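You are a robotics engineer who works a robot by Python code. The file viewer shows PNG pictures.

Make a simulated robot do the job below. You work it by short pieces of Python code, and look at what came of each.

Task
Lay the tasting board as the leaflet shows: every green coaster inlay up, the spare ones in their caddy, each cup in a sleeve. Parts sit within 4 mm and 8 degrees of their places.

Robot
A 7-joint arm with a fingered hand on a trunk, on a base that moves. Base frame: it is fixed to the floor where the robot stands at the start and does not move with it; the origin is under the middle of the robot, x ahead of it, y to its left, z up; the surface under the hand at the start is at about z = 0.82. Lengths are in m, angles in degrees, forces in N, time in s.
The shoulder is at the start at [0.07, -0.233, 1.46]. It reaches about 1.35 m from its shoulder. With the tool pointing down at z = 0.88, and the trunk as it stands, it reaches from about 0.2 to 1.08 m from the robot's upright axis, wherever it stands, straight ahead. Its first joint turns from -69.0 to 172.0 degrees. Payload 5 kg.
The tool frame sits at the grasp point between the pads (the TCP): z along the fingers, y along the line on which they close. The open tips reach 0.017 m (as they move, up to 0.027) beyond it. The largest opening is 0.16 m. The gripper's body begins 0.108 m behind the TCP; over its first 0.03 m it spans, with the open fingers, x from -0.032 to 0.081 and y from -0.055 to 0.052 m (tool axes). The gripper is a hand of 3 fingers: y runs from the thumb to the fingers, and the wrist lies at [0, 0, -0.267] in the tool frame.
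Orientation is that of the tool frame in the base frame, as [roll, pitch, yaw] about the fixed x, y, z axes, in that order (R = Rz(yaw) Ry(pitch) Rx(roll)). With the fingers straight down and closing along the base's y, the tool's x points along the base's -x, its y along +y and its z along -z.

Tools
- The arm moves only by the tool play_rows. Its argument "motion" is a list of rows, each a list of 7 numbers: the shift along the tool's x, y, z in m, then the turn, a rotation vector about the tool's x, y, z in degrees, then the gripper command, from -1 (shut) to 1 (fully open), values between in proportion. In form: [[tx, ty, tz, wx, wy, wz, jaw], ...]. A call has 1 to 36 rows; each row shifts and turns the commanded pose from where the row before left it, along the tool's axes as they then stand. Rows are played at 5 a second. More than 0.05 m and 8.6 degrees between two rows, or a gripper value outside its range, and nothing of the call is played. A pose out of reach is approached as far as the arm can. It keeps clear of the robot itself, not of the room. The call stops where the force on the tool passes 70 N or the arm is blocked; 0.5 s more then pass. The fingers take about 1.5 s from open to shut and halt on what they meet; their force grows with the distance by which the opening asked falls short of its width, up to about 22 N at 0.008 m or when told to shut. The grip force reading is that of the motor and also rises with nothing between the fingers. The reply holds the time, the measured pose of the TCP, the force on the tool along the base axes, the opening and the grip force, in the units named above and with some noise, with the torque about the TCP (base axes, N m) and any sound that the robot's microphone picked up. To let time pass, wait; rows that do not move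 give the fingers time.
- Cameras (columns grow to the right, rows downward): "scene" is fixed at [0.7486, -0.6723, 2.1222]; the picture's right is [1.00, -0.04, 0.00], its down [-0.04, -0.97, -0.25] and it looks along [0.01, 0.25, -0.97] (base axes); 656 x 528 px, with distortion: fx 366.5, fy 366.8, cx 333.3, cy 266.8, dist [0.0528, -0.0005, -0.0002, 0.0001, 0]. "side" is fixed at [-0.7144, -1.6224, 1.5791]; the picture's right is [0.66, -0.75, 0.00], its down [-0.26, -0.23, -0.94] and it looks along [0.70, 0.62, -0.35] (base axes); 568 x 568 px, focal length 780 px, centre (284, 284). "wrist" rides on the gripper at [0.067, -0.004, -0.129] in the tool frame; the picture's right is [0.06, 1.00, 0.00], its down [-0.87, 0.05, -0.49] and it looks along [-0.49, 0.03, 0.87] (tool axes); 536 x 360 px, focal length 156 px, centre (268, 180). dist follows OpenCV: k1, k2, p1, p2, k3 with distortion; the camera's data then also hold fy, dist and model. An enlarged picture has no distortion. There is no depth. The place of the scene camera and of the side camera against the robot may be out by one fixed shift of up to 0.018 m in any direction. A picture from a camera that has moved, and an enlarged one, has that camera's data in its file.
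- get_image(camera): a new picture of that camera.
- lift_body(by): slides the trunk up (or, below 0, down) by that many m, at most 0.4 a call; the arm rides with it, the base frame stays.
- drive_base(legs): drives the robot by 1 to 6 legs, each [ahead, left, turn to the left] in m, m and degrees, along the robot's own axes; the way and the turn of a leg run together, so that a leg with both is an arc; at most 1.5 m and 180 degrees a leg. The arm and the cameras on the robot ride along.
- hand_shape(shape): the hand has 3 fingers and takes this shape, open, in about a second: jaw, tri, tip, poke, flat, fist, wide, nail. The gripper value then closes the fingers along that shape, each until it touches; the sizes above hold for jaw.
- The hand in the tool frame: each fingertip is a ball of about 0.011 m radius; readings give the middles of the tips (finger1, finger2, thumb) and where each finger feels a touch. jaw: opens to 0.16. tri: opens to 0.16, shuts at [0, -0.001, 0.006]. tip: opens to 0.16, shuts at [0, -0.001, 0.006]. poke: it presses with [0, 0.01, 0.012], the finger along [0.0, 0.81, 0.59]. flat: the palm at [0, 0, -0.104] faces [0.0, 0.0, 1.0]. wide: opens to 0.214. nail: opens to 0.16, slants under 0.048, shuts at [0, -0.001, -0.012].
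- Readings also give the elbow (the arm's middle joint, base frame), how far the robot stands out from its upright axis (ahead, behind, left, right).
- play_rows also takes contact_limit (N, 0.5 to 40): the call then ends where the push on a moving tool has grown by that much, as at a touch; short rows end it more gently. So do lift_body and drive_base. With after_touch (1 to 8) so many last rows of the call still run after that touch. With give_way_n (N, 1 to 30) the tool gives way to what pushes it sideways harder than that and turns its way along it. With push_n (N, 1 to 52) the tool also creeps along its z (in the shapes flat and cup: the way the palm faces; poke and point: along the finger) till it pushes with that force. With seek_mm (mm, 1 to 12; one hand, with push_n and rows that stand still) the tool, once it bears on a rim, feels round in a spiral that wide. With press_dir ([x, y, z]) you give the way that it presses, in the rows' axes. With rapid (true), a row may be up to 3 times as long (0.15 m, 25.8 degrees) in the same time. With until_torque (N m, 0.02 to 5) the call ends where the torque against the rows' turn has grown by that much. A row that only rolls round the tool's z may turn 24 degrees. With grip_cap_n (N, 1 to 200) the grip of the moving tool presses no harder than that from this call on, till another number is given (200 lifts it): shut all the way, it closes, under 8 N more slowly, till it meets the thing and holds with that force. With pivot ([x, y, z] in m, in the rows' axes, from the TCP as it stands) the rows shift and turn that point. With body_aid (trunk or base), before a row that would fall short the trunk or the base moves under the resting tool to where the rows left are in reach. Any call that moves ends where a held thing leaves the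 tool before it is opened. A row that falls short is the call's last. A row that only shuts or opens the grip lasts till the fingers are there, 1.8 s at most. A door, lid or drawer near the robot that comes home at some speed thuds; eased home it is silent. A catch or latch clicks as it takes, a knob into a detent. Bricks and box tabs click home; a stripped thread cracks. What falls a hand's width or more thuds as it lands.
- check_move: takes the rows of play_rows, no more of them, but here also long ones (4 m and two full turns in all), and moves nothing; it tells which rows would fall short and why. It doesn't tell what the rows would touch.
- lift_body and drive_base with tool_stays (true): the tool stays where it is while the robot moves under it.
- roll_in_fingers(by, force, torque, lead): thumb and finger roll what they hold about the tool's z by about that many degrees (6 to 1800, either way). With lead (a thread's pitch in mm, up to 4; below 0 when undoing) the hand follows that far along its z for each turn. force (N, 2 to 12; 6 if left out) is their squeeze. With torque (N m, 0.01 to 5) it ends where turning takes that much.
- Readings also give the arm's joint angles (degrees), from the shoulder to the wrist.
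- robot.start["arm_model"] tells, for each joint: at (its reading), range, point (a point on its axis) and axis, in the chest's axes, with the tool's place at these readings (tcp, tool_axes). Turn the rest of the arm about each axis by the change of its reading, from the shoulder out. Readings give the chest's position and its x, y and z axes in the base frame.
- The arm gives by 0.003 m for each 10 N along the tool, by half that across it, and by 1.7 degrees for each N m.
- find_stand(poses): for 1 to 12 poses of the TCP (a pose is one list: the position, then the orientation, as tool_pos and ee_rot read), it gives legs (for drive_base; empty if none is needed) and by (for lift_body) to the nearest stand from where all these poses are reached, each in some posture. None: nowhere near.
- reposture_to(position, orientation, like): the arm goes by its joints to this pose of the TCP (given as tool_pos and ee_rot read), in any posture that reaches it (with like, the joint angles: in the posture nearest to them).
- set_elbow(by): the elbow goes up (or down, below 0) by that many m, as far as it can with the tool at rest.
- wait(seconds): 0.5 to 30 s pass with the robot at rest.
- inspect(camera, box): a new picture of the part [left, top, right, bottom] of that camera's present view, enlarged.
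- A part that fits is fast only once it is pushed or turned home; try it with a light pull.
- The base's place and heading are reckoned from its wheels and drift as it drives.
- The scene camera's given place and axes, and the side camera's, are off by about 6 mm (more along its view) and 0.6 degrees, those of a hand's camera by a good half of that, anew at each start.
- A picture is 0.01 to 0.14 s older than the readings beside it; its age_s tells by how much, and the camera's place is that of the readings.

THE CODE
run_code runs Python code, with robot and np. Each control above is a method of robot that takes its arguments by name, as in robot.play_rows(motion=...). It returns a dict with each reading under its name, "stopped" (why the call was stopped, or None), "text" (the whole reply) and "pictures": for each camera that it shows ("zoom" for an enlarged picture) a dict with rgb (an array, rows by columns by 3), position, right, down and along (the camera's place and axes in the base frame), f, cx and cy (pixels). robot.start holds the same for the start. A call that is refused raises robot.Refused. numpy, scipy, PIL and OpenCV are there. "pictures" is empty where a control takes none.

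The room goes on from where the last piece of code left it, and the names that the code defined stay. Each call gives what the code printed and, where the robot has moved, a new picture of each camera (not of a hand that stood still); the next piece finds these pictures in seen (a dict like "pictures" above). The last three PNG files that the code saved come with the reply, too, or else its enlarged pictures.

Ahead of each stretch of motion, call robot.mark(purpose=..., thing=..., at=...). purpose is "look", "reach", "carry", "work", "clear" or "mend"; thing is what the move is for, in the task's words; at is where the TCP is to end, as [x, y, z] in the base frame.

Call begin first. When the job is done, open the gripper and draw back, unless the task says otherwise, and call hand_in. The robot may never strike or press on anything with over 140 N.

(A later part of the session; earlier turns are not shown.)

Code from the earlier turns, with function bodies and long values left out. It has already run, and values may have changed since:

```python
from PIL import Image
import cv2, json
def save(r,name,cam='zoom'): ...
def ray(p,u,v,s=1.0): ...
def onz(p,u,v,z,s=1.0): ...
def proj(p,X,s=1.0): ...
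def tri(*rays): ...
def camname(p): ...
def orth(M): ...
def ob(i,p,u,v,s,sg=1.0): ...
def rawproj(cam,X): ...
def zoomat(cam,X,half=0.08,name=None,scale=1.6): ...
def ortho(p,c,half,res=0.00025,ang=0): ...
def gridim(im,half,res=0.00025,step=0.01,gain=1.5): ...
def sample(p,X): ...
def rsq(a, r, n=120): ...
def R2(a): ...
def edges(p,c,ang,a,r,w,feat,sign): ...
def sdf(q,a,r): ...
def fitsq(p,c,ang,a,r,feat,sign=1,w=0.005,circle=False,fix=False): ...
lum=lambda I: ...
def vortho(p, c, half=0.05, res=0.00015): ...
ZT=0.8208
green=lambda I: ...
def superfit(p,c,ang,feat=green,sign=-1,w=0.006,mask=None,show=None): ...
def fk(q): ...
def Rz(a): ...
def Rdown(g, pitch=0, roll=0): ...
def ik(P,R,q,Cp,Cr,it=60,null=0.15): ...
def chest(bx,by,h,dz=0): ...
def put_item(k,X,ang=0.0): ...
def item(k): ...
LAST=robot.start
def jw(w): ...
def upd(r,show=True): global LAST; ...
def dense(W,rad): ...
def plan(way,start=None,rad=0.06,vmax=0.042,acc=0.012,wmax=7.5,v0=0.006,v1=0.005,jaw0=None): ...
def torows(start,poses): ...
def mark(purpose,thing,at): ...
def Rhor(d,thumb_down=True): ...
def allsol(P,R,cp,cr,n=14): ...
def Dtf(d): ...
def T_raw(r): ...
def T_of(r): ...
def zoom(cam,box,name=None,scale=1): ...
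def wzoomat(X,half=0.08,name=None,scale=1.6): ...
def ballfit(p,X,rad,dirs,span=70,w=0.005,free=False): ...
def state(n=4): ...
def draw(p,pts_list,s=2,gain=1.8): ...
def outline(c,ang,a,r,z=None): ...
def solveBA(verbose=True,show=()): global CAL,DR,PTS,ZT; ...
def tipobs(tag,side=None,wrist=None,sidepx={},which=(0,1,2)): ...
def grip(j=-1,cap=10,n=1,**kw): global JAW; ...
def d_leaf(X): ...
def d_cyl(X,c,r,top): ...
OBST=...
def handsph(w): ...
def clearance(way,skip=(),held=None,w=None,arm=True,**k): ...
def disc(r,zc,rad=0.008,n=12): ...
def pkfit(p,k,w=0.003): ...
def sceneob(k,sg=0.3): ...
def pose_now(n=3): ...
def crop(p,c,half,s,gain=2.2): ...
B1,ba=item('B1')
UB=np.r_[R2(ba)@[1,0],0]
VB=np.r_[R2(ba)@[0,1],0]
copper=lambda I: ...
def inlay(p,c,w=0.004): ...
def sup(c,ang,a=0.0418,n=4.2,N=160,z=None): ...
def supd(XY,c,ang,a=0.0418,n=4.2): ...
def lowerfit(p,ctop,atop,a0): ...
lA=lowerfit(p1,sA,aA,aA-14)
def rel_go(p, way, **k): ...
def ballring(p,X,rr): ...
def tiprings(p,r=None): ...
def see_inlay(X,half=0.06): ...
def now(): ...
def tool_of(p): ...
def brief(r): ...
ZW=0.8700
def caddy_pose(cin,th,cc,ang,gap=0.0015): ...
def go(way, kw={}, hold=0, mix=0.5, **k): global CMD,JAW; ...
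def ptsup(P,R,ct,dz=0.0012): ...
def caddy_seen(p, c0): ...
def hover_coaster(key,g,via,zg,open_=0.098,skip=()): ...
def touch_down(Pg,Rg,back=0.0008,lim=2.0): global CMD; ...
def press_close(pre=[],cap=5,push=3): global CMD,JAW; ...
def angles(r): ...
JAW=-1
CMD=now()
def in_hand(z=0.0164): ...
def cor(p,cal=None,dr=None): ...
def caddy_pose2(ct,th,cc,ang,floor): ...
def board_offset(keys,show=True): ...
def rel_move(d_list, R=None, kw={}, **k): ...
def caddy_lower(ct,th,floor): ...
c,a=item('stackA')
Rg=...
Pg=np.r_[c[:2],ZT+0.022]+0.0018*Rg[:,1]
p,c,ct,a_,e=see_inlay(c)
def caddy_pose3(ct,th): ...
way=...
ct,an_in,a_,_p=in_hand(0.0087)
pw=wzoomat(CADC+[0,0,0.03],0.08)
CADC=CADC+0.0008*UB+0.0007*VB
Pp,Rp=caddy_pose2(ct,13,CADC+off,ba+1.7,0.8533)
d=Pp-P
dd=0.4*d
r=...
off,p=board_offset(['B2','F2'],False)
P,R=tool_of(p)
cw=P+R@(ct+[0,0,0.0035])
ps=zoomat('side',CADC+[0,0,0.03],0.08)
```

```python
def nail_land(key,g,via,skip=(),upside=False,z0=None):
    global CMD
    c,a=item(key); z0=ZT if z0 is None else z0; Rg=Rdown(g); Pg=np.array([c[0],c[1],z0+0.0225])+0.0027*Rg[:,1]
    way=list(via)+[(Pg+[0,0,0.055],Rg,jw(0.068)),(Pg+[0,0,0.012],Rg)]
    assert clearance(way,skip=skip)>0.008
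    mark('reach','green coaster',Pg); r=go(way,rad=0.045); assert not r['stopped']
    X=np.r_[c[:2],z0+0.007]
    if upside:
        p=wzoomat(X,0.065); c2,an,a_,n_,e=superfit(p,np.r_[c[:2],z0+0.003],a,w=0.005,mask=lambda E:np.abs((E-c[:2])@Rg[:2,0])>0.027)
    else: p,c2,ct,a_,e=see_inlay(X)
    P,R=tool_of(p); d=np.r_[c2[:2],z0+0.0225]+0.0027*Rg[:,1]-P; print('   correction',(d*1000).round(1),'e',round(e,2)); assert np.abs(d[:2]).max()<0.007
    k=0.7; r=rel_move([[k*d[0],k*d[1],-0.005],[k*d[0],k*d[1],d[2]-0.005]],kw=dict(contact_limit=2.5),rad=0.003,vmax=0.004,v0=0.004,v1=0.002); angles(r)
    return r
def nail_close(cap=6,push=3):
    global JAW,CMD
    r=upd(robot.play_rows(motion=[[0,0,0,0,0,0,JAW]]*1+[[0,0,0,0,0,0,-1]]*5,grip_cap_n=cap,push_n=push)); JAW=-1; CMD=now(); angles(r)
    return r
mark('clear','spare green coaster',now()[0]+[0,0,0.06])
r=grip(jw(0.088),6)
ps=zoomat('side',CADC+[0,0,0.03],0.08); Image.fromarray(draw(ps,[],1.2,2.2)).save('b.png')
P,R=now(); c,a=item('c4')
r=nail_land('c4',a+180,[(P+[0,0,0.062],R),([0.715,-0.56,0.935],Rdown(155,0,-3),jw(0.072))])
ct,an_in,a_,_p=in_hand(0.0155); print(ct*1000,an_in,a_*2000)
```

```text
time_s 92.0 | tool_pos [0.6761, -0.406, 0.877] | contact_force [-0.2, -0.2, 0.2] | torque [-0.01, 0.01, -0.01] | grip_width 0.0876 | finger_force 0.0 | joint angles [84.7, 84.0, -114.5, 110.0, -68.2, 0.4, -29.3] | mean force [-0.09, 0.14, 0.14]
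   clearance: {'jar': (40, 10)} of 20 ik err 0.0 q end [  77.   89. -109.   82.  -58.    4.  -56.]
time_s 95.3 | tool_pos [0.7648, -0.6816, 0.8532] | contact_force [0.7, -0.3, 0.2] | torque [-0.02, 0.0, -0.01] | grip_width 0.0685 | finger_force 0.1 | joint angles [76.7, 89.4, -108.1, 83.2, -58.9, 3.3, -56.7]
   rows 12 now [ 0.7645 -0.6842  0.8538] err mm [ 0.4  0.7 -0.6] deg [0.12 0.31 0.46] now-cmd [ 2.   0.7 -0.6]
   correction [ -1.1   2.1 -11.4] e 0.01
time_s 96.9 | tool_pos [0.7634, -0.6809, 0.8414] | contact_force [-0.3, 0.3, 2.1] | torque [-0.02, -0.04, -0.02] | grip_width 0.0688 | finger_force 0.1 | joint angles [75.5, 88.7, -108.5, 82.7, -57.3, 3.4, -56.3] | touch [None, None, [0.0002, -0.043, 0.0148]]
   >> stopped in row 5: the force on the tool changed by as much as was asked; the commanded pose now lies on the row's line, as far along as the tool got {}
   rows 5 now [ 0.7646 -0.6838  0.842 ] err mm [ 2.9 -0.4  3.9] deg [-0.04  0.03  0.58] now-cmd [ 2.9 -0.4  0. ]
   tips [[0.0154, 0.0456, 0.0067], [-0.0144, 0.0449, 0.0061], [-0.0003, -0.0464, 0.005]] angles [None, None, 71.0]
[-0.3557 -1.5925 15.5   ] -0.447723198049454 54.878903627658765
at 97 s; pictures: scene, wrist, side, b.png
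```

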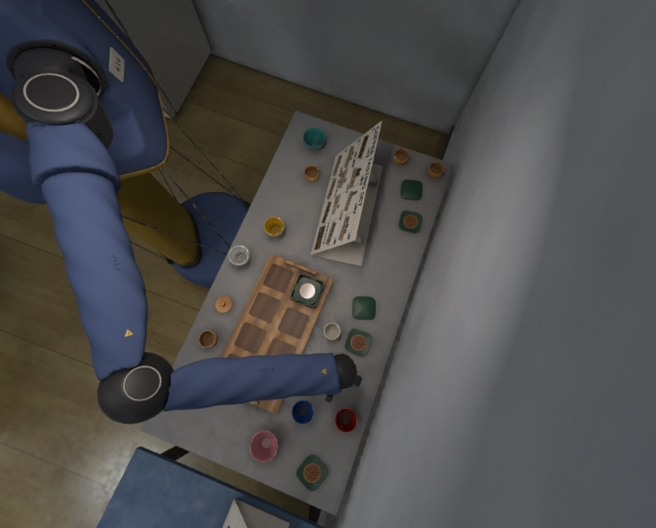

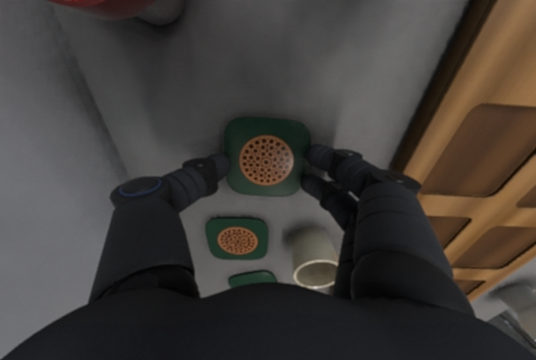

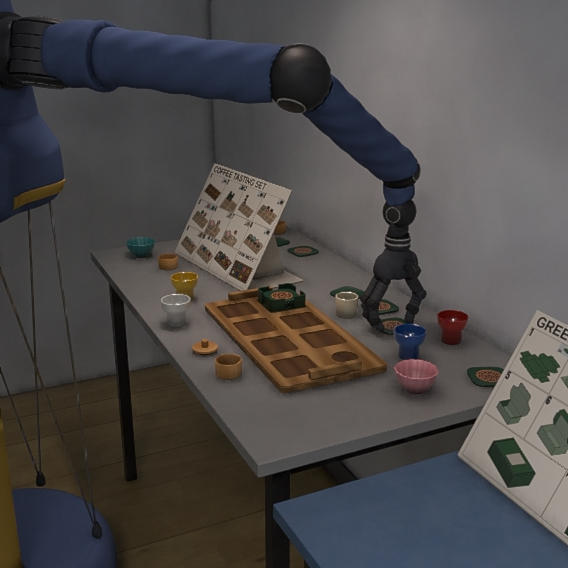

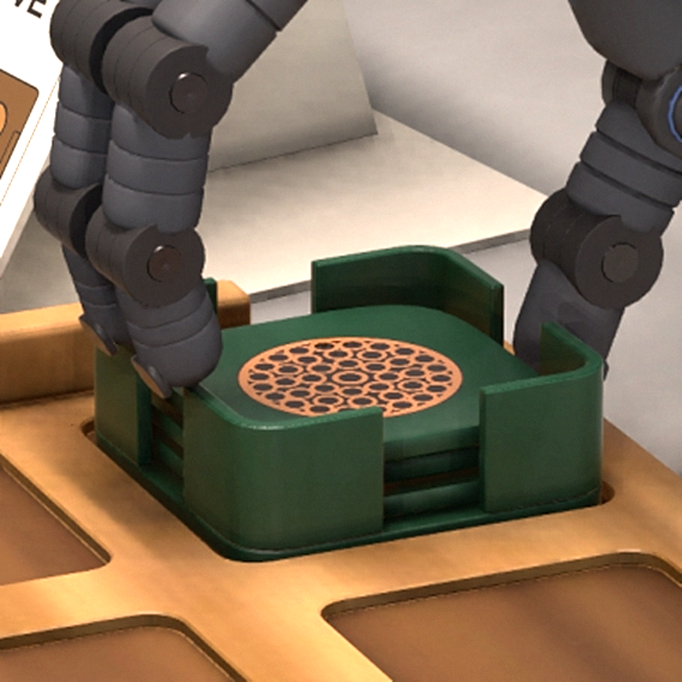

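```python
def to_pocket(key,g,via,ct,skip=(),h=0.011):
    c=item(key)[0]; Rp=Rdown(g); Pp=np.r_[c[:2],PTS['B1'][2]-0.0037]-Rp@(ct+[0,0,0.007])
    way=list(via)+[(Pp+[0,0,0.05],Rp),(Pp+[0,0,h],Rp)]
    assert clearance(way,w=0.06,held=disc(0.05,0.02,0.005),skip=skip)>0.008
    mark('carry','green coaster',Pp); r=go(way,vmax=0.03,acc=0.007,v0=0.003,v1=0.003,rad=0.04); angles(r); return r,Pp
def pocket_lower(key,refs,ct,k=0.6):
    off,p=board_offset(refs); P,R=tool_of(p); cw=P+R@(ct+[0,0,0.007]); d=np.r_[item(key)[0][:2],PTS['B1'][2]-0.0037]+off-cw
    print('   correction u %.1f v %.1f z %.1f'%(d@UB*1000,d@VB*1000,d[2]*1000)); assert np.abs(d[:2]).max()<0.007
    r=rel_move([[k*d[0],k*d[1],d[2]+0.0065],[k*d[0],k*d[1],d[2]-0.003]],kw=dict(contact_limit=2.0),rad=0.002,vmax=0.003,v0=0.003,v1=0.002)
    return pocket_check(key,refs,ct)
def pocket_check(key,refs,ct):
    off,p=board_offset(refs,False); P,R=tool_of(p); cw=P+R@(ct+[0,0,0.007]); d=cw-np.r_[item(key)[0][:2],PTS['B1'][2]-0.0037]-off
    print('   coaster-pocket u %.1f v %.1f z %.1f yaw %.1f'%(d@UB*1000,d@VB*1000,d[2]*1000,(np.degrees(np.arctan2(R[1,1],R[0,1]))-ba+45)%90-45))
    ps=zoomat('side',item(key)[0]+[0,0,0.01],0.075); Image.fromarray(draw(ps,[],1.2,2.0)).save('b.png'); return d
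r=nail_close(); assert r['finger_force']>4 and 0.054<r['grip_width']<0.060
ct,an_in,a_,_p=in_hand(0.0164); print(ct*1000,an_in,a_*2000)
P,R=now()
r,Pp=to_pocket('B3',ba+180,[(P+[0,0,0.06],R)],ct)
ct,an_in,a_,_p=in_hand(0.0164); print(ct*1000,an_in,a_*2000)
off,p=board_offset(['B4','F4','F3'])
```

```text
time_s 98.3 | tool_pos [0.7634, -0.6799, 0.8419] | contact_force [-0.1, 0.5, 2.1] | torque [0.02, 0.08, 0.01] | grip_width 0.0575 | finger_force 6.4 | joint angles [75.6, 88.7, -108.4, 82.6, -57.6, 3.6, -56.5] | mean force [-0.47, 0.18, 3.75] | touch [[0.0109, 0.0394, 0.0175], [-0.0103, 0.0388, 0.0177], [-0.0019, -0.0424, 0.0168]]
   tips [[0.0145, 0.0399, 0.0061], [-0.0152, 0.04, 0.0063], [0.0002, -0.0406, 0.0041]] angles [87.0, 84.0, 82.0]
[-0.065  -2.3677 16.4   ] -0.3025125473770698 54.7578374239776
   clearance: {'jar': (45, 5)} of 15 ik err 0.0 q end [  71.  105. -108.  109.  -54.   -7.  -51.]
time_s 101.2 | tool_pos [0.5721, -0.6129, 0.8657] | contact_force [1.0, -0.3, -0.5] | torque [0.03, 0.03, 0.05] | grip_width 0.0575 | finger_force 5.9 | joint angles [76.2, 106.4, -112.0, 110.2, -55.3, -8.4, -50.8] | touch [[0.0094, 0.0388, 0.0178], [-0.009, 0.0385, 0.0172], [-0.0024, -0.0445, 0.0184]]
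   rows 13 now [ 0.5728 -0.6158  0.8674] err mm [ 0.1  3.  -1.4] deg [-0.18 -0.02 -0.25] now-cmd [ 0.1  3.  -1.4]
   tips [[0.0145, 0.0399, 0.0061], [-0.0153, 0.0385, 0.006], [0.0002, -0.0406, 0.0041]] angles [85.0, 90.0, 75.0]
[ 0.1476 -2.5631 16.4   ] -0.31295651742286457 54.57123231902689
    B4 u -1.0 v 1.7 ang -25.0 e 0.13
    F4 u -0.6 v 2.0 ang -24.8 e 0.17
    F3 u -0.6 v 2.3 ang -25.1 e 0.29
at 101 s; pictures: scene, wrist, side, 351_zoom.png, 358_zoom.png, 360_zoom.png
```

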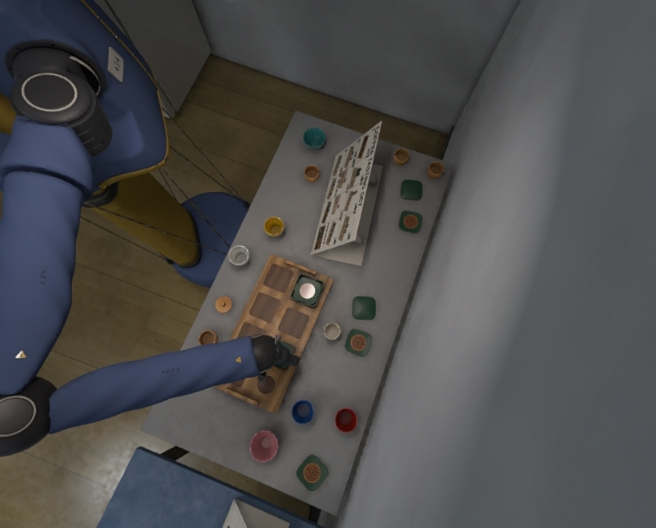

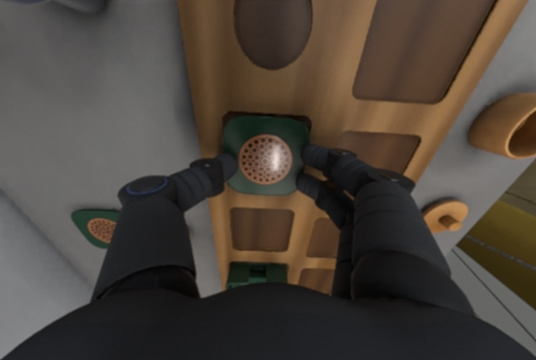

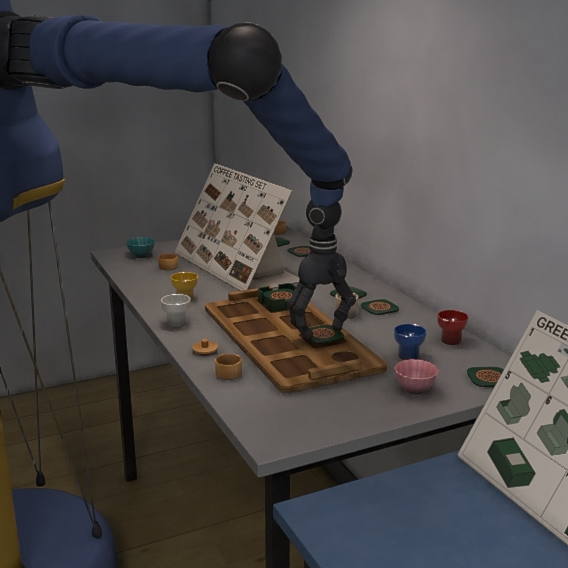

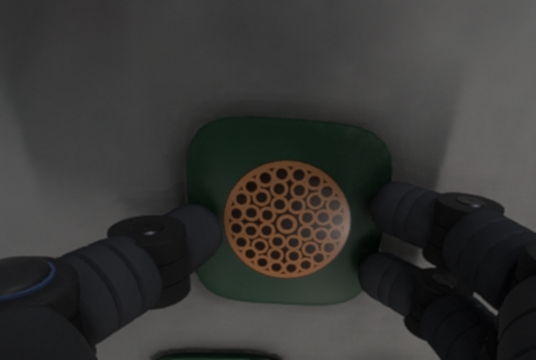

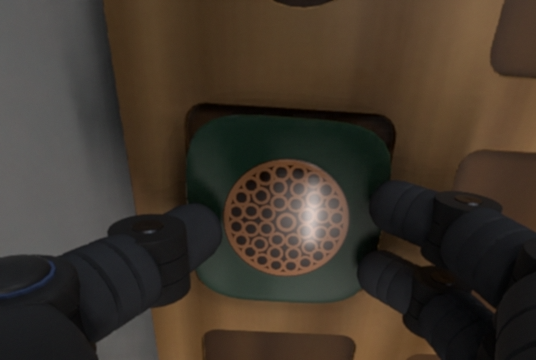

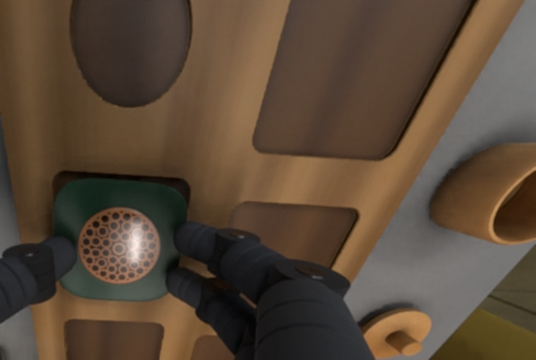

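```python
d=pocket_lower('B3',['B4','F4'],ct)
```

```text
B4 u -1.0 v 1.7 ang -25.0 e 0.11
    F4 u -0.6 v 2.0 ang -24.8 e 0.12
   correction u 0.1 v -0.6 z -9.6
time_s 102.9 | tool_pos [0.572, -0.614, 0.8574] | contact_force [0.1, 0.1, -0.8] | torque [-0.01, 0.03, 0.0] | grip_width 0.0575 | finger_force 6.0 | joint angles [75.6, 105.8, -112.9, 109.5, -53.8, -8.4, -51.1] | touch [[0.0094, 0.0384, 0.0178], [-0.0095, 0.0392, 0.0179], [-0.0017, -0.0435, 0.0183]]
   >> stopped in row 5: the force on the tool changed by as much as was asked; the commanded pose now lies on the row's line, as far along as the tool got {}
   rows 5 now [ 0.5728 -0.6168  0.857 ] err mm [0.2 2.4 0.7] deg [-0.14 -0.02 -0.16] now-cmd [ 0.2  2.4 -0. ]
   coaster-pocket u -1.0 v -0.7 z -0.9 yaw -0.2
at 103 s; pictures: scene, wrist, side, b.png
```

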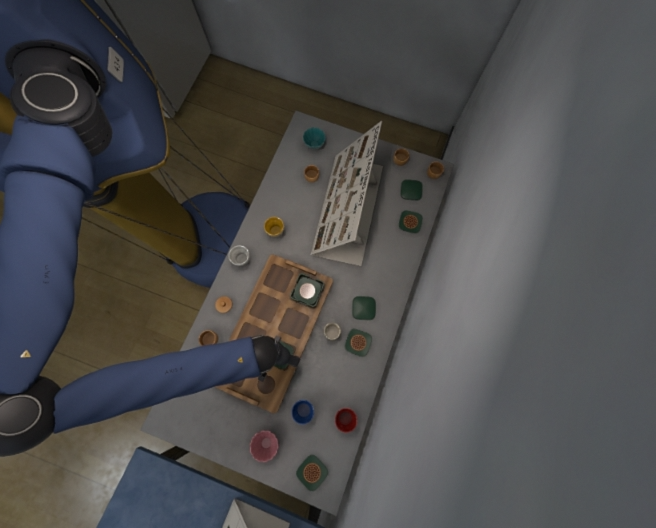

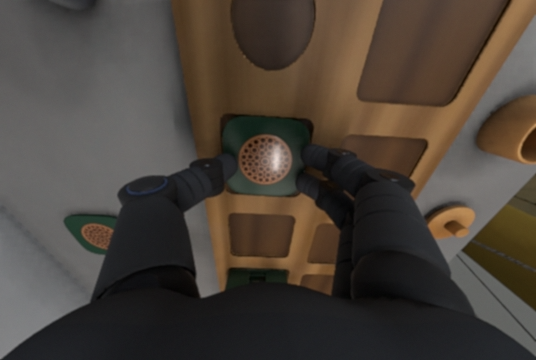

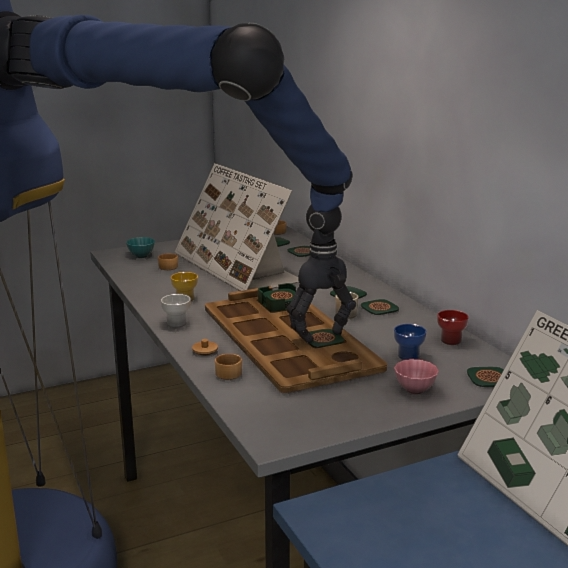

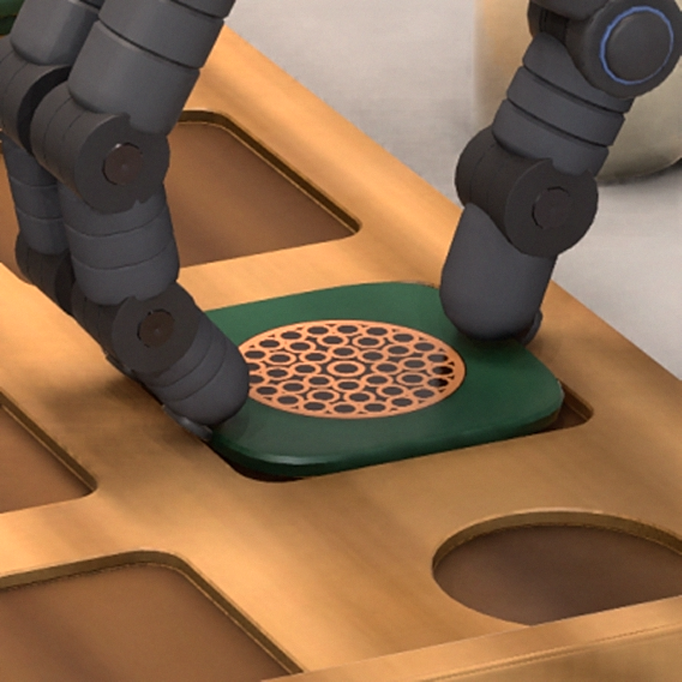

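```python
def let_go(thing,w,cap=6):
    mark('clear',thing,now()[0]+[0,0,0.05]); return grip(jw(w),cap)
def pick_check(z=0.0164):
    r=LAST; assert r['finger_force']>4 and 0.053<r['grip_width']<0.061,(r['finger_force'],r['grip_width'])
    ct,an_in,a_,_p=in_hand(z); print('   in hand',(ct*1000).round(1),round(an_in,1),round(a_*2000,1)); return ct
let_go('green coaster',0.068)
P,R=now(); c,a=item('c3')
r=nail_land('c3',a+90,[(P+[0,0,0.062],R)])
ct,an_in,a_,_p=in_hand(0.0155); print(ct*1000,an_in); assert -5.5<ct[1]*1000<0.3
r=nail_close(); ct=pick_check()
P,R=now()
r,Pp=to_pocket('B2',ba+90,[(P+[0,0,0.08],R),([0.72,-0.545,0.925],Rdown(ba+90))],ct)
ct=pick_check()
d=pocket_lower('B2',['F2','F3'],ct)
```

```text
time_s 103.8 | tool_pos [0.5721, -0.614, 0.8576] | contact_force [-1.1, -0.3, 0.0] | torque [0.02, -0.02, 0.01] | grip_width 0.0681 | finger_force 0.0 | joint angles [75.6, 105.8, -112.9, 109.6, -53.8, -8.4, -51.1] | mean force [-0.04, 0.06, -0.26]
   clearance: {'jar': (14, 17)} of 24 ik err 0.0 q end [ 71.  80. -99.  81. -63.   1.  38.]
time_s 107.6 | tool_pos [0.8466, -0.5873, 0.8539] | contact_force [-0.1, 0.7, 0.3] | torque [0.02, 0.05, 0.01] | grip_width 0.0682 | finger_force 0.1 | joint angles [75.1, 80.7, -103.5, 82.5, -61.7, 0.7, 39.2]
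   rows 17 now [ 0.8473 -0.5884  0.8547] err mm [-0.1  0.8  0.3] deg [-0.07  0.18 -0.29] now-cmd [0.1 1.6 0.5]
   correction [  0.2   0.7 -12.3] e 0.01
time_s 109.2 | tool_pos [0.8467, -0.585, 0.842] | contact_force [0.3, -0.8, 3.0] | torque [-0.11, 0.03, 0.02] | grip_width 0.068 | finger_force 0.0 | joint angles [78.7, 80.2, -108.9, 82.5, -59.9, 1.2, 39.9] | touch [None, None, [-0.0009, -0.046, 0.0149]]
   >> stopped in row 5: the force on the tool changed by as much as was asked; the commanded pose now lies on the row's line, as far along as the tool got {}
   rows 5 now [ 0.8482 -0.5876  0.8438] err mm [0.9 1.9 6.8] deg [-0.44  0.06 -0.32] now-cmd [0.9 1.9 0. ]
   tips [[0.0155, 0.0448, 0.0069], [-0.0146, 0.0452, 0.005], [0.0, -0.0463, 0.005]] angles [None, None, 88.0]
[-0.187 -3.042 15.5  ] 0.0934744683113438
time_s 110.8 | tool_pos [0.8457, -0.5863, 0.8427] | contact_force [0.0, 0.1, 3.1] | torque [0.09, -0.09, 0.03] | grip_width 0.0558 | finger_force 6.0 | joint angles [78.7, 80.4, -108.8, 82.6, -59.7, 1.5, 39.8] | mean force [0.25, 0.47, 4.01] | touch [[0.0115, 0.038, 0.0181], [-0.0119, 0.0377, 0.0172], [0.0, -0.0437, 0.0181]]
   tips [[0.0157, 0.0395, 0.0052], [-0.0154, 0.0383, 0.0071], [0.0001, -0.0407, 0.0048]] angles [83.0, 87.0, 77.0]
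   in hand [ 0.  -3.3 16.4] 0.3 54.6
   clearance: {'jar': (15, 2)} of 17 ik err 0.0 q end [  74.   98. -108.  115.  -58.  -12.   52.]
time_s 114.3 | tool_pos [0.6246, -0.5116, 0.8685] | contact_force [-0.5, 0.6, -1.3] | torque [0.02, -0.05, 0.01] | grip_width 0.0558 | finger_force 6.5 | joint angles [76.7, 98.6, -109.9, 115.4, -58.7, -12.2, 51.3] | touch [[0.0092, 0.039, 0.0186], [-0.0091, 0.0382, 0.0191], [0.0009, -0.0441, 0.0177]]
   rows 15 now [ 0.6248 -0.5125  0.8702] err mm [-0.   0.7  1.4] deg [-0.09  0.01  0.17] now-cmd [-0.   0.7  1.4]
   tips [[0.0157, 0.0395, 0.0052], [-0.0154, 0.0383, 0.0071], [0.0001, -0.0407, 0.0048]] angles [88.0, 90.0, 75.0]
   in hand [ 0.1 -3.3 16.4] 0.3 54.5
    F2 u -0.2 v 2.3 ang -25.1 e 0.12
    F3 u -0.6 v 1.5 ang -25.1 e 0.11
   correction u -0.0 v 1.3 z -12.4
time_s 116.0 | tool_pos [0.6252, -0.5126, 0.8588] | contact_force [-0.7, 0.3, -0.8] | torque [0.05, -0.02, 0.03] | grip_width 0.0558 | finger_force 5.9 | joint angles [75.8, 97.9, -110.5, 114.7, -57.1, -12.3, 51.0] | touch [[0.0098, 0.0378, 0.0186], [-0.0104, 0.0378, 0.0176], [0.0006, -0.0437, 0.0181]]
   >> stopped in row 6: the force on the tool changed by as much as was asked; the commanded pose now lies on the row's line, as far along as the tool got {}
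   rows 6 now [ 0.6255 -0.5129  0.8582] err mm [ 0.4 -0.5  4.7] deg [-0.    0.03  0.29] now-cmd [ 0.4 -0.5 -0. ]
   coaster-pocket u 1.1 v -1.0 z 0.3 yaw 0.3
at 116 s; pictures: scene, wrist, side, b.png
```

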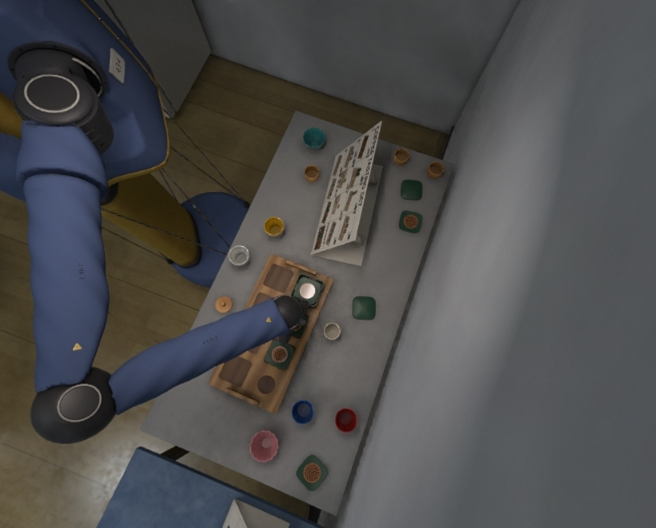

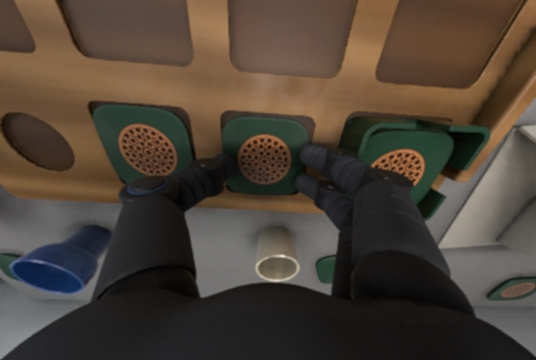

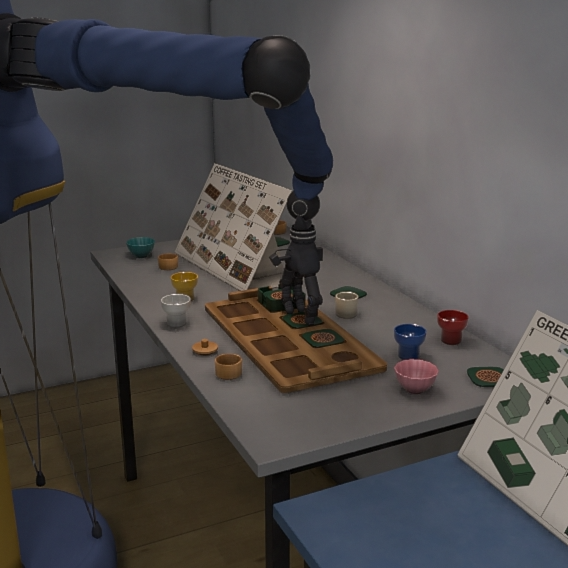

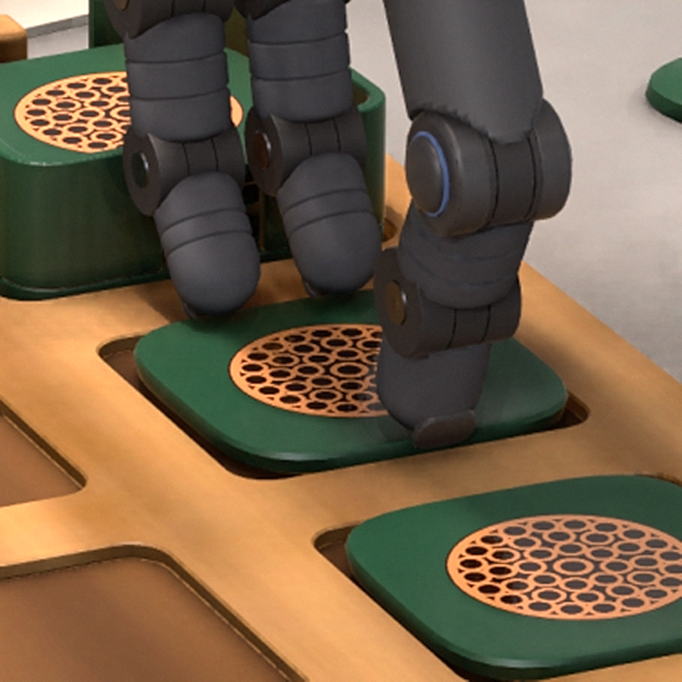

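```python
def ring_fit(p,c,radii,rng_=0.006,mask=None,half=None):
    c=np.array(c,float); res=0.0002; half=max(radii)+rng_+0.004
    im,X=ortho(p,c,half,res,0); I=cv2.GaussianBlur(np.log(im.astype(np.float32)+10),(0,0),1.5); n=im.shape[0]
    th=np.linspace(0,2*np.pi,120,endpoint=False); N=np.stack([np.cos(th),np.sin(th)],1)
    def S(Q): return cv2.remap(I,((n-1)/2+Q[...,0]/res).astype(np.float32),((n-1)/2-Q[...,1]/res).astype(np.float32),cv2.INTER_LINEAR)
    g=np.arange(-rng_,rng_+1e-6,0.0002); D=np.stack(np.meshgrid(g,g),-1).reshape(-1,1,2); sc=0
    for rr in radii: sc=sc+np.minimum(np.linalg.norm(S(D+N*(rr+0.0005))-S(D+N*(rr-0.0005)),axis=-1),0.45).mean(1)
    d=D[sc.argmax(),0]; c2=c+np.r_[d,0]
    vis=np.clip(im*2.2,0,255).astype(np.uint8).copy()
    for rr in radii:
        for v in (d+N[::2]*rr): cv2.circle(vis,(int(((n-1)/2+v[0]/res)*16),int(((n-1)/2-v[1]/res)*16)),14,(255,0,255),-1,cv2.LINE_AA,4)
    return c2,cv2.resize(vis,(400,400),interpolation=cv2.INTER_AREA)
def toolpic(p):
    P,R=tool_of(p); q=cor(p); F=np.diag([-1.,1,-1]); t=dict(q)
    for k in('right','down','along'): t[k]=F@R.T@q[k]
    t['position']=F@R.T@(q['position']-P); t['raw']=True; return t,F
VIS=[]
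def show(name='a.png'):
    global VIS
    if VIS: Image.fromarray(np.hstack([cv2.resize(v,(400,400),interpolation=cv2.INTER_AREA) for v in VIS[-4:]])).save(name)
    else: Image.fromarray(np.zeros((8,8,3),np.uint8)).save(name)
    VIS=[]
def sideview(X,half=0.075): VIS.append(draw(zoomat('side',X,half),[],1,2.0))
KIND={'bowl':dict(h=0.0478,radii=[0.0432,0.0412],grip=0.013,open=0.104,yoff=0.003),
      'cup':dict(h=0.0642,radii=[0.0352,0.0328],grip=0.010,open=0.088,yoff=0.003),
      'jar':dict(h=0.0509,radii=[0.0282,0.0250],grip=0.015,open=0.074,yoff=0.003),
      'sleeve':dict(h=0.0345,radii=[0.0281,0.0259],grip=0.013,open=0.074,yoff=0.003)}
def reach_round(key,kind,g,via,thing,skip=(),above=0.010,rad=0.05):
    K=KIND[kind]; c=item(key)[0]; Rg=Rdown(g); top=ZT+K['h']
    Pg=np.array([c[0],c[1],top-K['grip']+0.006])+K['yoff']*Rg[:,1]; Ph=np.r_[Pg[:2],top+0.018+above]
    way=list(via)+[(Ph+[0,0,0.04],Rg,jw(K['open'])),(Ph,Rg)]
    assert clearance(way,skip=(key,)+tuple(skip))>0.008; clearance([(Pg,Rg,jw(K['open']))],skip=(key,)+tuple(skip),start=(Ph,Rg),jaw0=jw(K['open']),arm=False)
    mark('reach',thing,Pg); r=go(way,rad=rad); assert not r['stopped']
    p=wzoomat([c[0],c[1],top],0.06); c2,vis=ring_fit(p,[c[0],c[1],top],K['radii']); VIS.append(vis); P,R=tool_of(p)
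    d=np.r_[c2[:2],Pg[2]]+K['yoff']*Rg[:,1]-P; print('   correction',(d*1000).round(1)); return d
def down_round(d,k=0.6):
    r=rel_move([[k*d[0],k*d[1],-0.010],[k*d[0],k*d[1],d[2]]],rad=0.006,vmax=0.012,acc=0.006,v1=0.003); assert not r['stopped']; return r
def round_in_hand(kind,ztop,y0=-0.003):
    K=KIND[kind]; P,R=now(); p=wzoomat(P+R@np.array([0,y0,ztop]),0.06); t,F=toolpic(p)
    c,vis=ring_fit(t,[0,y0,-ztop],K['radii']); VIS.append(vis); c=F@c; print('   in hand',(c*1000).round(1)); return c
let_go('green coaster',0.0625)
P,R=now()
d=reach_round('teal','bowl',115,[(P+[0,0,0.085]-0.004*VB,R),([0.60,-0.25,0.945],Rdown(80),jw(0.085)),([0.64,0.08,0.945],Rdown(105),jw(0.10))],'teal bowl')
show()
```

```text
time_s 116.8 | tool_pos [0.6251, -0.5125, 0.8591] | contact_force [-0.1, -0.3, 0.1] | torque [0.03, 0.01, 0.01] | grip_width 0.0614 | finger_force 0.0 | joint angles [75.8, 97.9, -110.5, 114.7, -57.1, -12.3, 51.0] | mean force [0.19, 0.21, -0.18]
   clearance: {'yellow': (44, 17)} of 43 ik err 0.0 q end [  79.   24. -102.  108.  -78.  -14.   72.]
   clearance: {'leaf': (48, 2), 'sl2': (48, 2)} of 3 ik err 0 q end [  76.   98. -110.  115.  -57.  -12.   51.]
time_s 122.3 | tool_pos [0.715, 0.2036, 0.8943] | contact_force [-0.4, 0.7, 0.0] | torque [-0.01, -0.05, 0.01] | grip_width 0.1021 | finger_force 0.1 | joint angles [86.5, 22.2, -111.6, 110.0, -69.2, -10.9, 74.8]
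   rows 23 now [0.7164 0.2007 0.8943] err mm [ 1.6  0.2 -1.5] deg [0.17 0.14 0.04] now-cmd [ 0.   0.3 -1.5]
   correction [  1.2   0.2 -33.5]
at 122 s; pictures: scene, wrist, side, a.png
```

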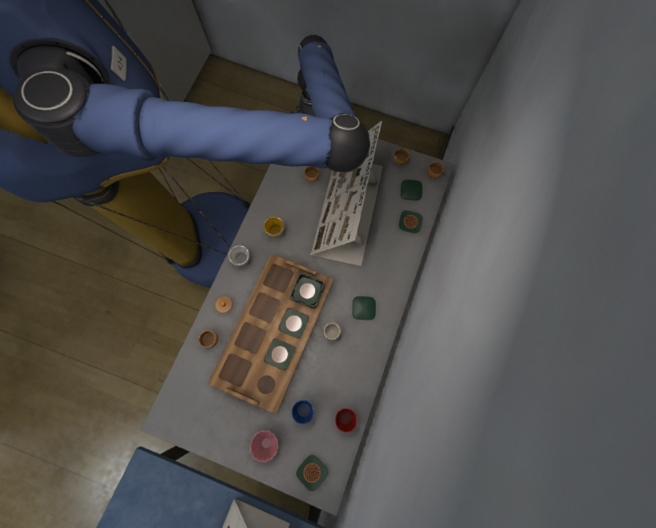

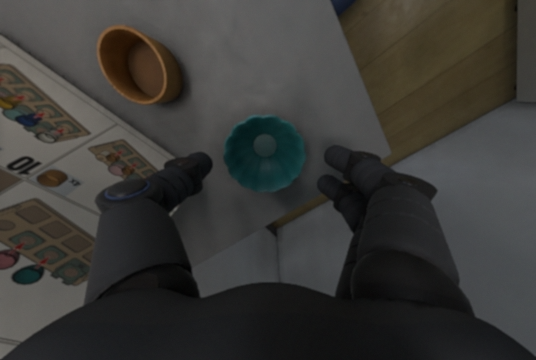

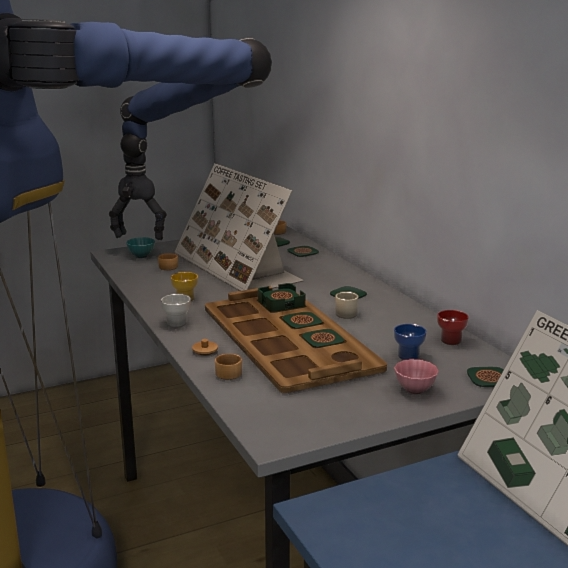

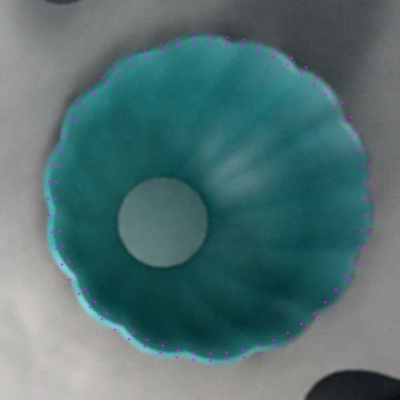

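```python
ZBd=PTS['B1'][2]
def check_coaster(key,z,vis=True):
    c0=np.r_[item(key)[0][:2],z]; p=zoomat('scene',c0,0.07); c,an,a_,n_,e=superfit(p,c0-[0,0,0.0013],ba,w=0.004)
    print('   %s coaster: u %.1f v %.1f yaw %.1f size %.1f e %.2f'%(key,(c-c0)@UB*1000,(c-c0)@VB*1000,an-ba,a_*2000,e))
    if vis: VIS.append(gridim(ortho(p,c0,0.06,0.0003,ba)[0],0.06,0.0003,0.0436,1.6))
    return c
PLACED={}
for k in ('B2','B3'): PLACED[k]=check_coaster(k,ZBd+0.0033)
check_coaster('B1',0.8593)
pt=zoomat('scene',item('stackA')[0],0.07); c,a,e=inlay(pt,np.r_[lA[0][:2],ZT+0.007]); c,ang,a,n,e=superfit(pt,np.r_[c[:2],ZT+0.0057],lA[1]); print('lowA',c,ang,a,e); put_item('lowA',c,ang)
r=down_round(d); r=grip(-1,8); angles(r)
P,R=now(); zt=P[2]-(ZT+0.0478); cin=round_in_hand('bowl',zt); show()
```

```text
B2 coaster: u 0.1 v -0.2 yaw 0.2 size 85.8 e 0.10
   B3 coaster: u -0.3 v -1.0 yaw -0.6 size 83.9 e 0.14
   B1 coaster: u 0.5 v -0.9 yaw 1.4 size 84.5 e 0.24
lowA [ 1.0712 -0.1505  0.8256] -18.15320979902416 0.04195467862466371 0.15012807166639788
time_s 123.4 | tool_pos [0.7151, 0.2023, 0.8608] | contact_force [-0.4, -0.2, 0.0] | torque [-0.02, -0.01, -0.03] | grip_width 0.1021 | finger_force 0.1 | joint angles [84.9, 21.6, -113.5, 108.1, -67.0, -12.3, 73.3]
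   rows 4 now [0.7173 0.1987 0.862 ] err mm [ 0.2 -1.8 -0.2] deg [0.14 0.23 0.05] now-cmd [ 0.2 -1.8 -0.2]
time_s 125.5 | tool_pos [0.7149, 0.2024, 0.8607] | contact_force [0.5, -0.1, -0.2] | torque [-0.01, 0.0, -0.01] | grip_width 0.0734 | finger_force 8.5 | joint angles [84.9, 21.7, -113.5, 108.2, -67.0, -12.4, 73.4] | mean force [0.02, -0.16, -0.05] | touch [[0.0122, 0.0384, 0.0033], [-0.0141, 0.037, 0.0034], [-0.003, -0.0425, -0.0003]]
   tips [[0.0154, 0.0451, 0.0058], [-0.0145, 0.0459, 0.0062], [-0.0003, -0.051, 0.0048]] angles [-20.0, -17.0, -31.0]
   in hand [-1.6 -0.2 -5.9]
at 126 s; pictures: scene, wrist, side, a.png
```

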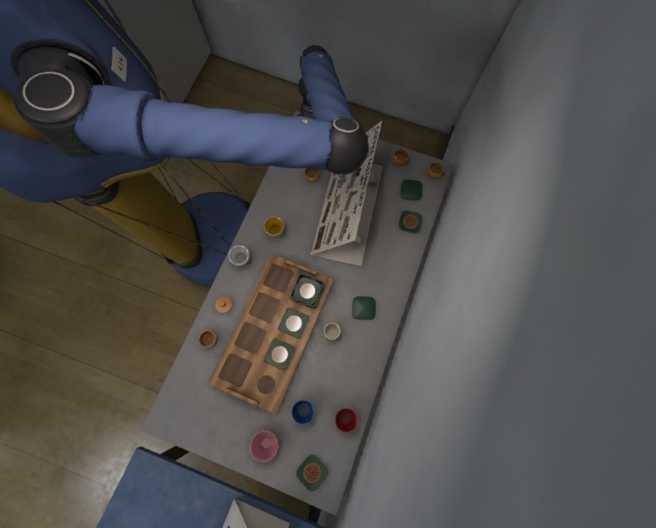

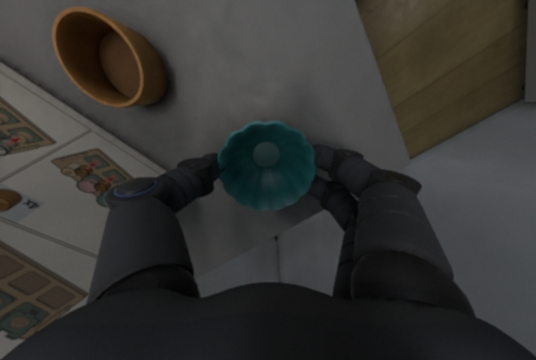

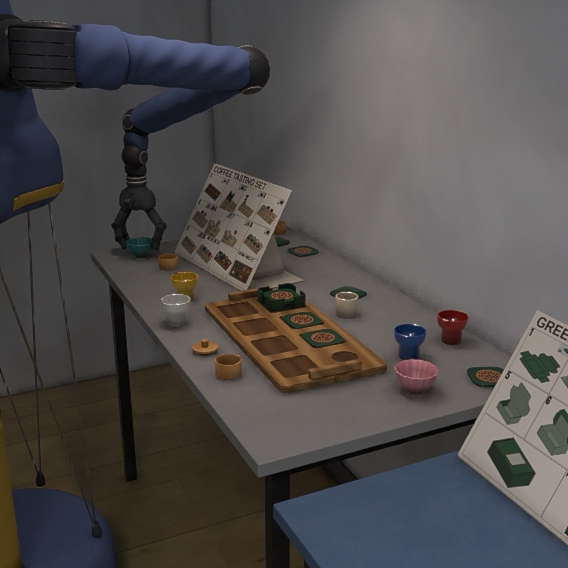

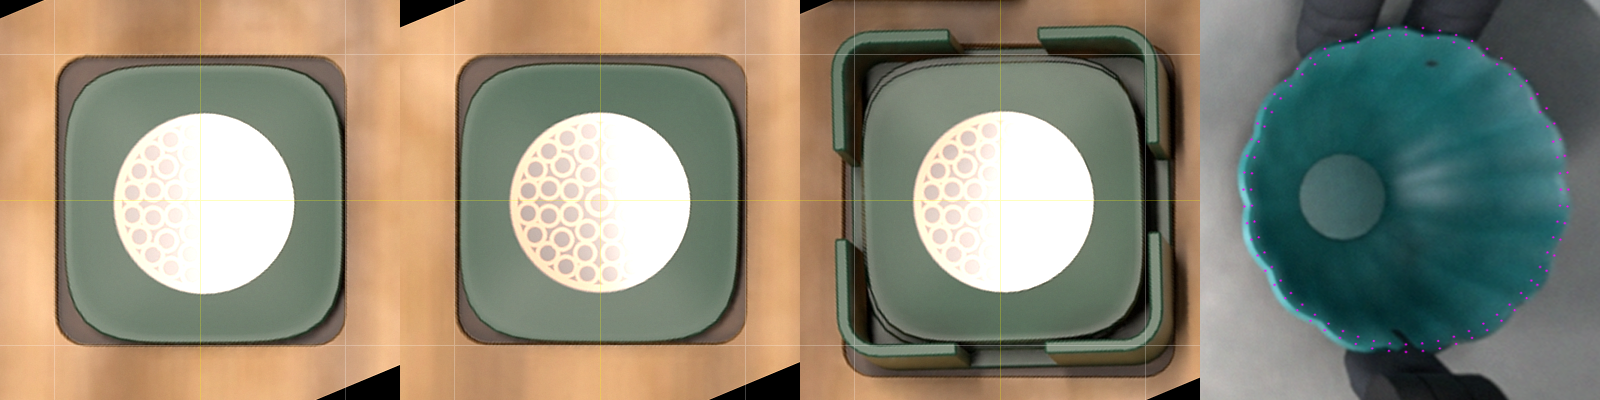

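```python
def bowl_foot(zt):
    P,R=now(); p=wzoomat(P+R@np.array([0,-0.002,zt+0.044]),0.035); t,F=toolpic(p)
    c,vis=ring_fit(t,[0,-0.002,-(zt+0.044)],[0.0151]); VIS.append(vis); c=F@c+[0,0,0.0038]; print('   foot in hand',(c*1000).round(1)); return c
def carry_to(target,g,via,foot,thing,w,held,skip=(),h=0.010,vmax=0.036,pre=0.05,rad=0.05):
    Rp=Rdown(g); Pp=np.array(target)-Rp@foot
    way=list(via)+[(Pp+[0,0,h+pre],Rp),(Pp+[0,0,h],Rp)]
    assert clearance(way,w=w,held=held,skip=skip,rad=rad)>0.006
    mark('carry',thing,Pp); r=go(way,vmax=vmax,acc=0.008,v0=0.004,v1=0.003,rad=rad); assert not r['stopped']; return Pp
def offs(target,foot,refs,show_=False):
    off,p=board_offset(refs,show_); P,R=tool_of(p); d=P+R@foot-np.array(target)-off
    print('   foot-target u %.1f v %.1f z %.1f'%(d@UB*1000,d@VB*1000,d[2]*1000)); return d
def set_down(target,foot,refs,k=0.7,lim=2.0,pre=0.004):
    d=-offs(target,foot,refs,True); assert np.abs(d[:2]).max()<0.008
    r=rel_move([[k*d[0],k*d[1],d[2]+pre],[k*d[0],k*d[1],d[2]-0.004]],kw=dict(contact_limit=lim),rad=0.002,vmax=0.003,v0=0.003,v1=0.002)
    return offs(target,foot,refs)
foot=bowl_foot(zt)
def inlay_white(key,z):
    c0=np.r_[item(key)[0][:2],z]; p=zoomat('scene',c0,0.06); c,vis=ring_fit(p,c0,[0.0271]); print('   %s inlay u %.1f v %.1f'%(key,(c-c0)@UB*1000,(c-c0)@VB*1000)); return c
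ZC=ZBd+0.0033
for k in ('B2','B3'): PLACED[k]=inlay_white(k,ZC)
tgt=np.r_[(PLACED['B2'][:2]+item('B2')[0][:2])/2,ZC]; del OBST['teal']
P,R=now(); heldb=np.vstack([disc(0.044,zt+0.008),disc(0.022,zt+0.04)])
Pp=carry_to(tgt,ba+180,[(P+[0,0,0.09],R),([0.63,0.06,0.96],Rdown(120)),([0.60,-0.28,0.965],Rdown(140))],foot,'teal bowl',0.075,heldb,pre=0.06)
foot=bowl_foot(zt); d=offs(tgt,foot,['F2','F3'],True); sideview(tgt+[0,0,0.03]); show()
```

```text
foot in hand [-1.2 -1.4 41.9]
   B2 inlay u 1.2 v -1.6
   B3 inlay u 0.4 v -1.4
   clearance: {'yellow': (36, 22), 'jar': (49, 43)} of 44 ik err 0.0 q end [  86.  101. -115.  115.  -64.  -11.  -40.]
time_s 132.1 | tool_pos [0.621, -0.5163, 0.895] | contact_force [0.2, -0.7, -1.1] | torque [0.0, -0.02, 0.0] | grip_width 0.0733 | finger_force 7.7 | joint angles [92.7, 101.7, -119.3, 116.8, -66.2, -12.7, -38.8] | touch [[0.0114, 0.0373, 0.0029], [-0.0145, 0.0371, 0.004], [-0.0021, -0.0425, -0.0012]]
   rows 28 now [ 0.6214 -0.5182  0.8955] err mm [-0.5 -0.6  2.1] deg [-0.27 -0.07 -0.25] now-cmd [-0.1 -1.6  0.9]
   foot in hand [-1.8 -2.  41.9]
    F2 u -0.1 v 1.2 ang -24.9 e 0.23
    F3 u -0.1 v 1.3 ang -24.9 e 0.22
   foot-target u 0.7 v -1.6 z 12.1
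at 132 s; pictures: scene, wrist, side, a.png
```

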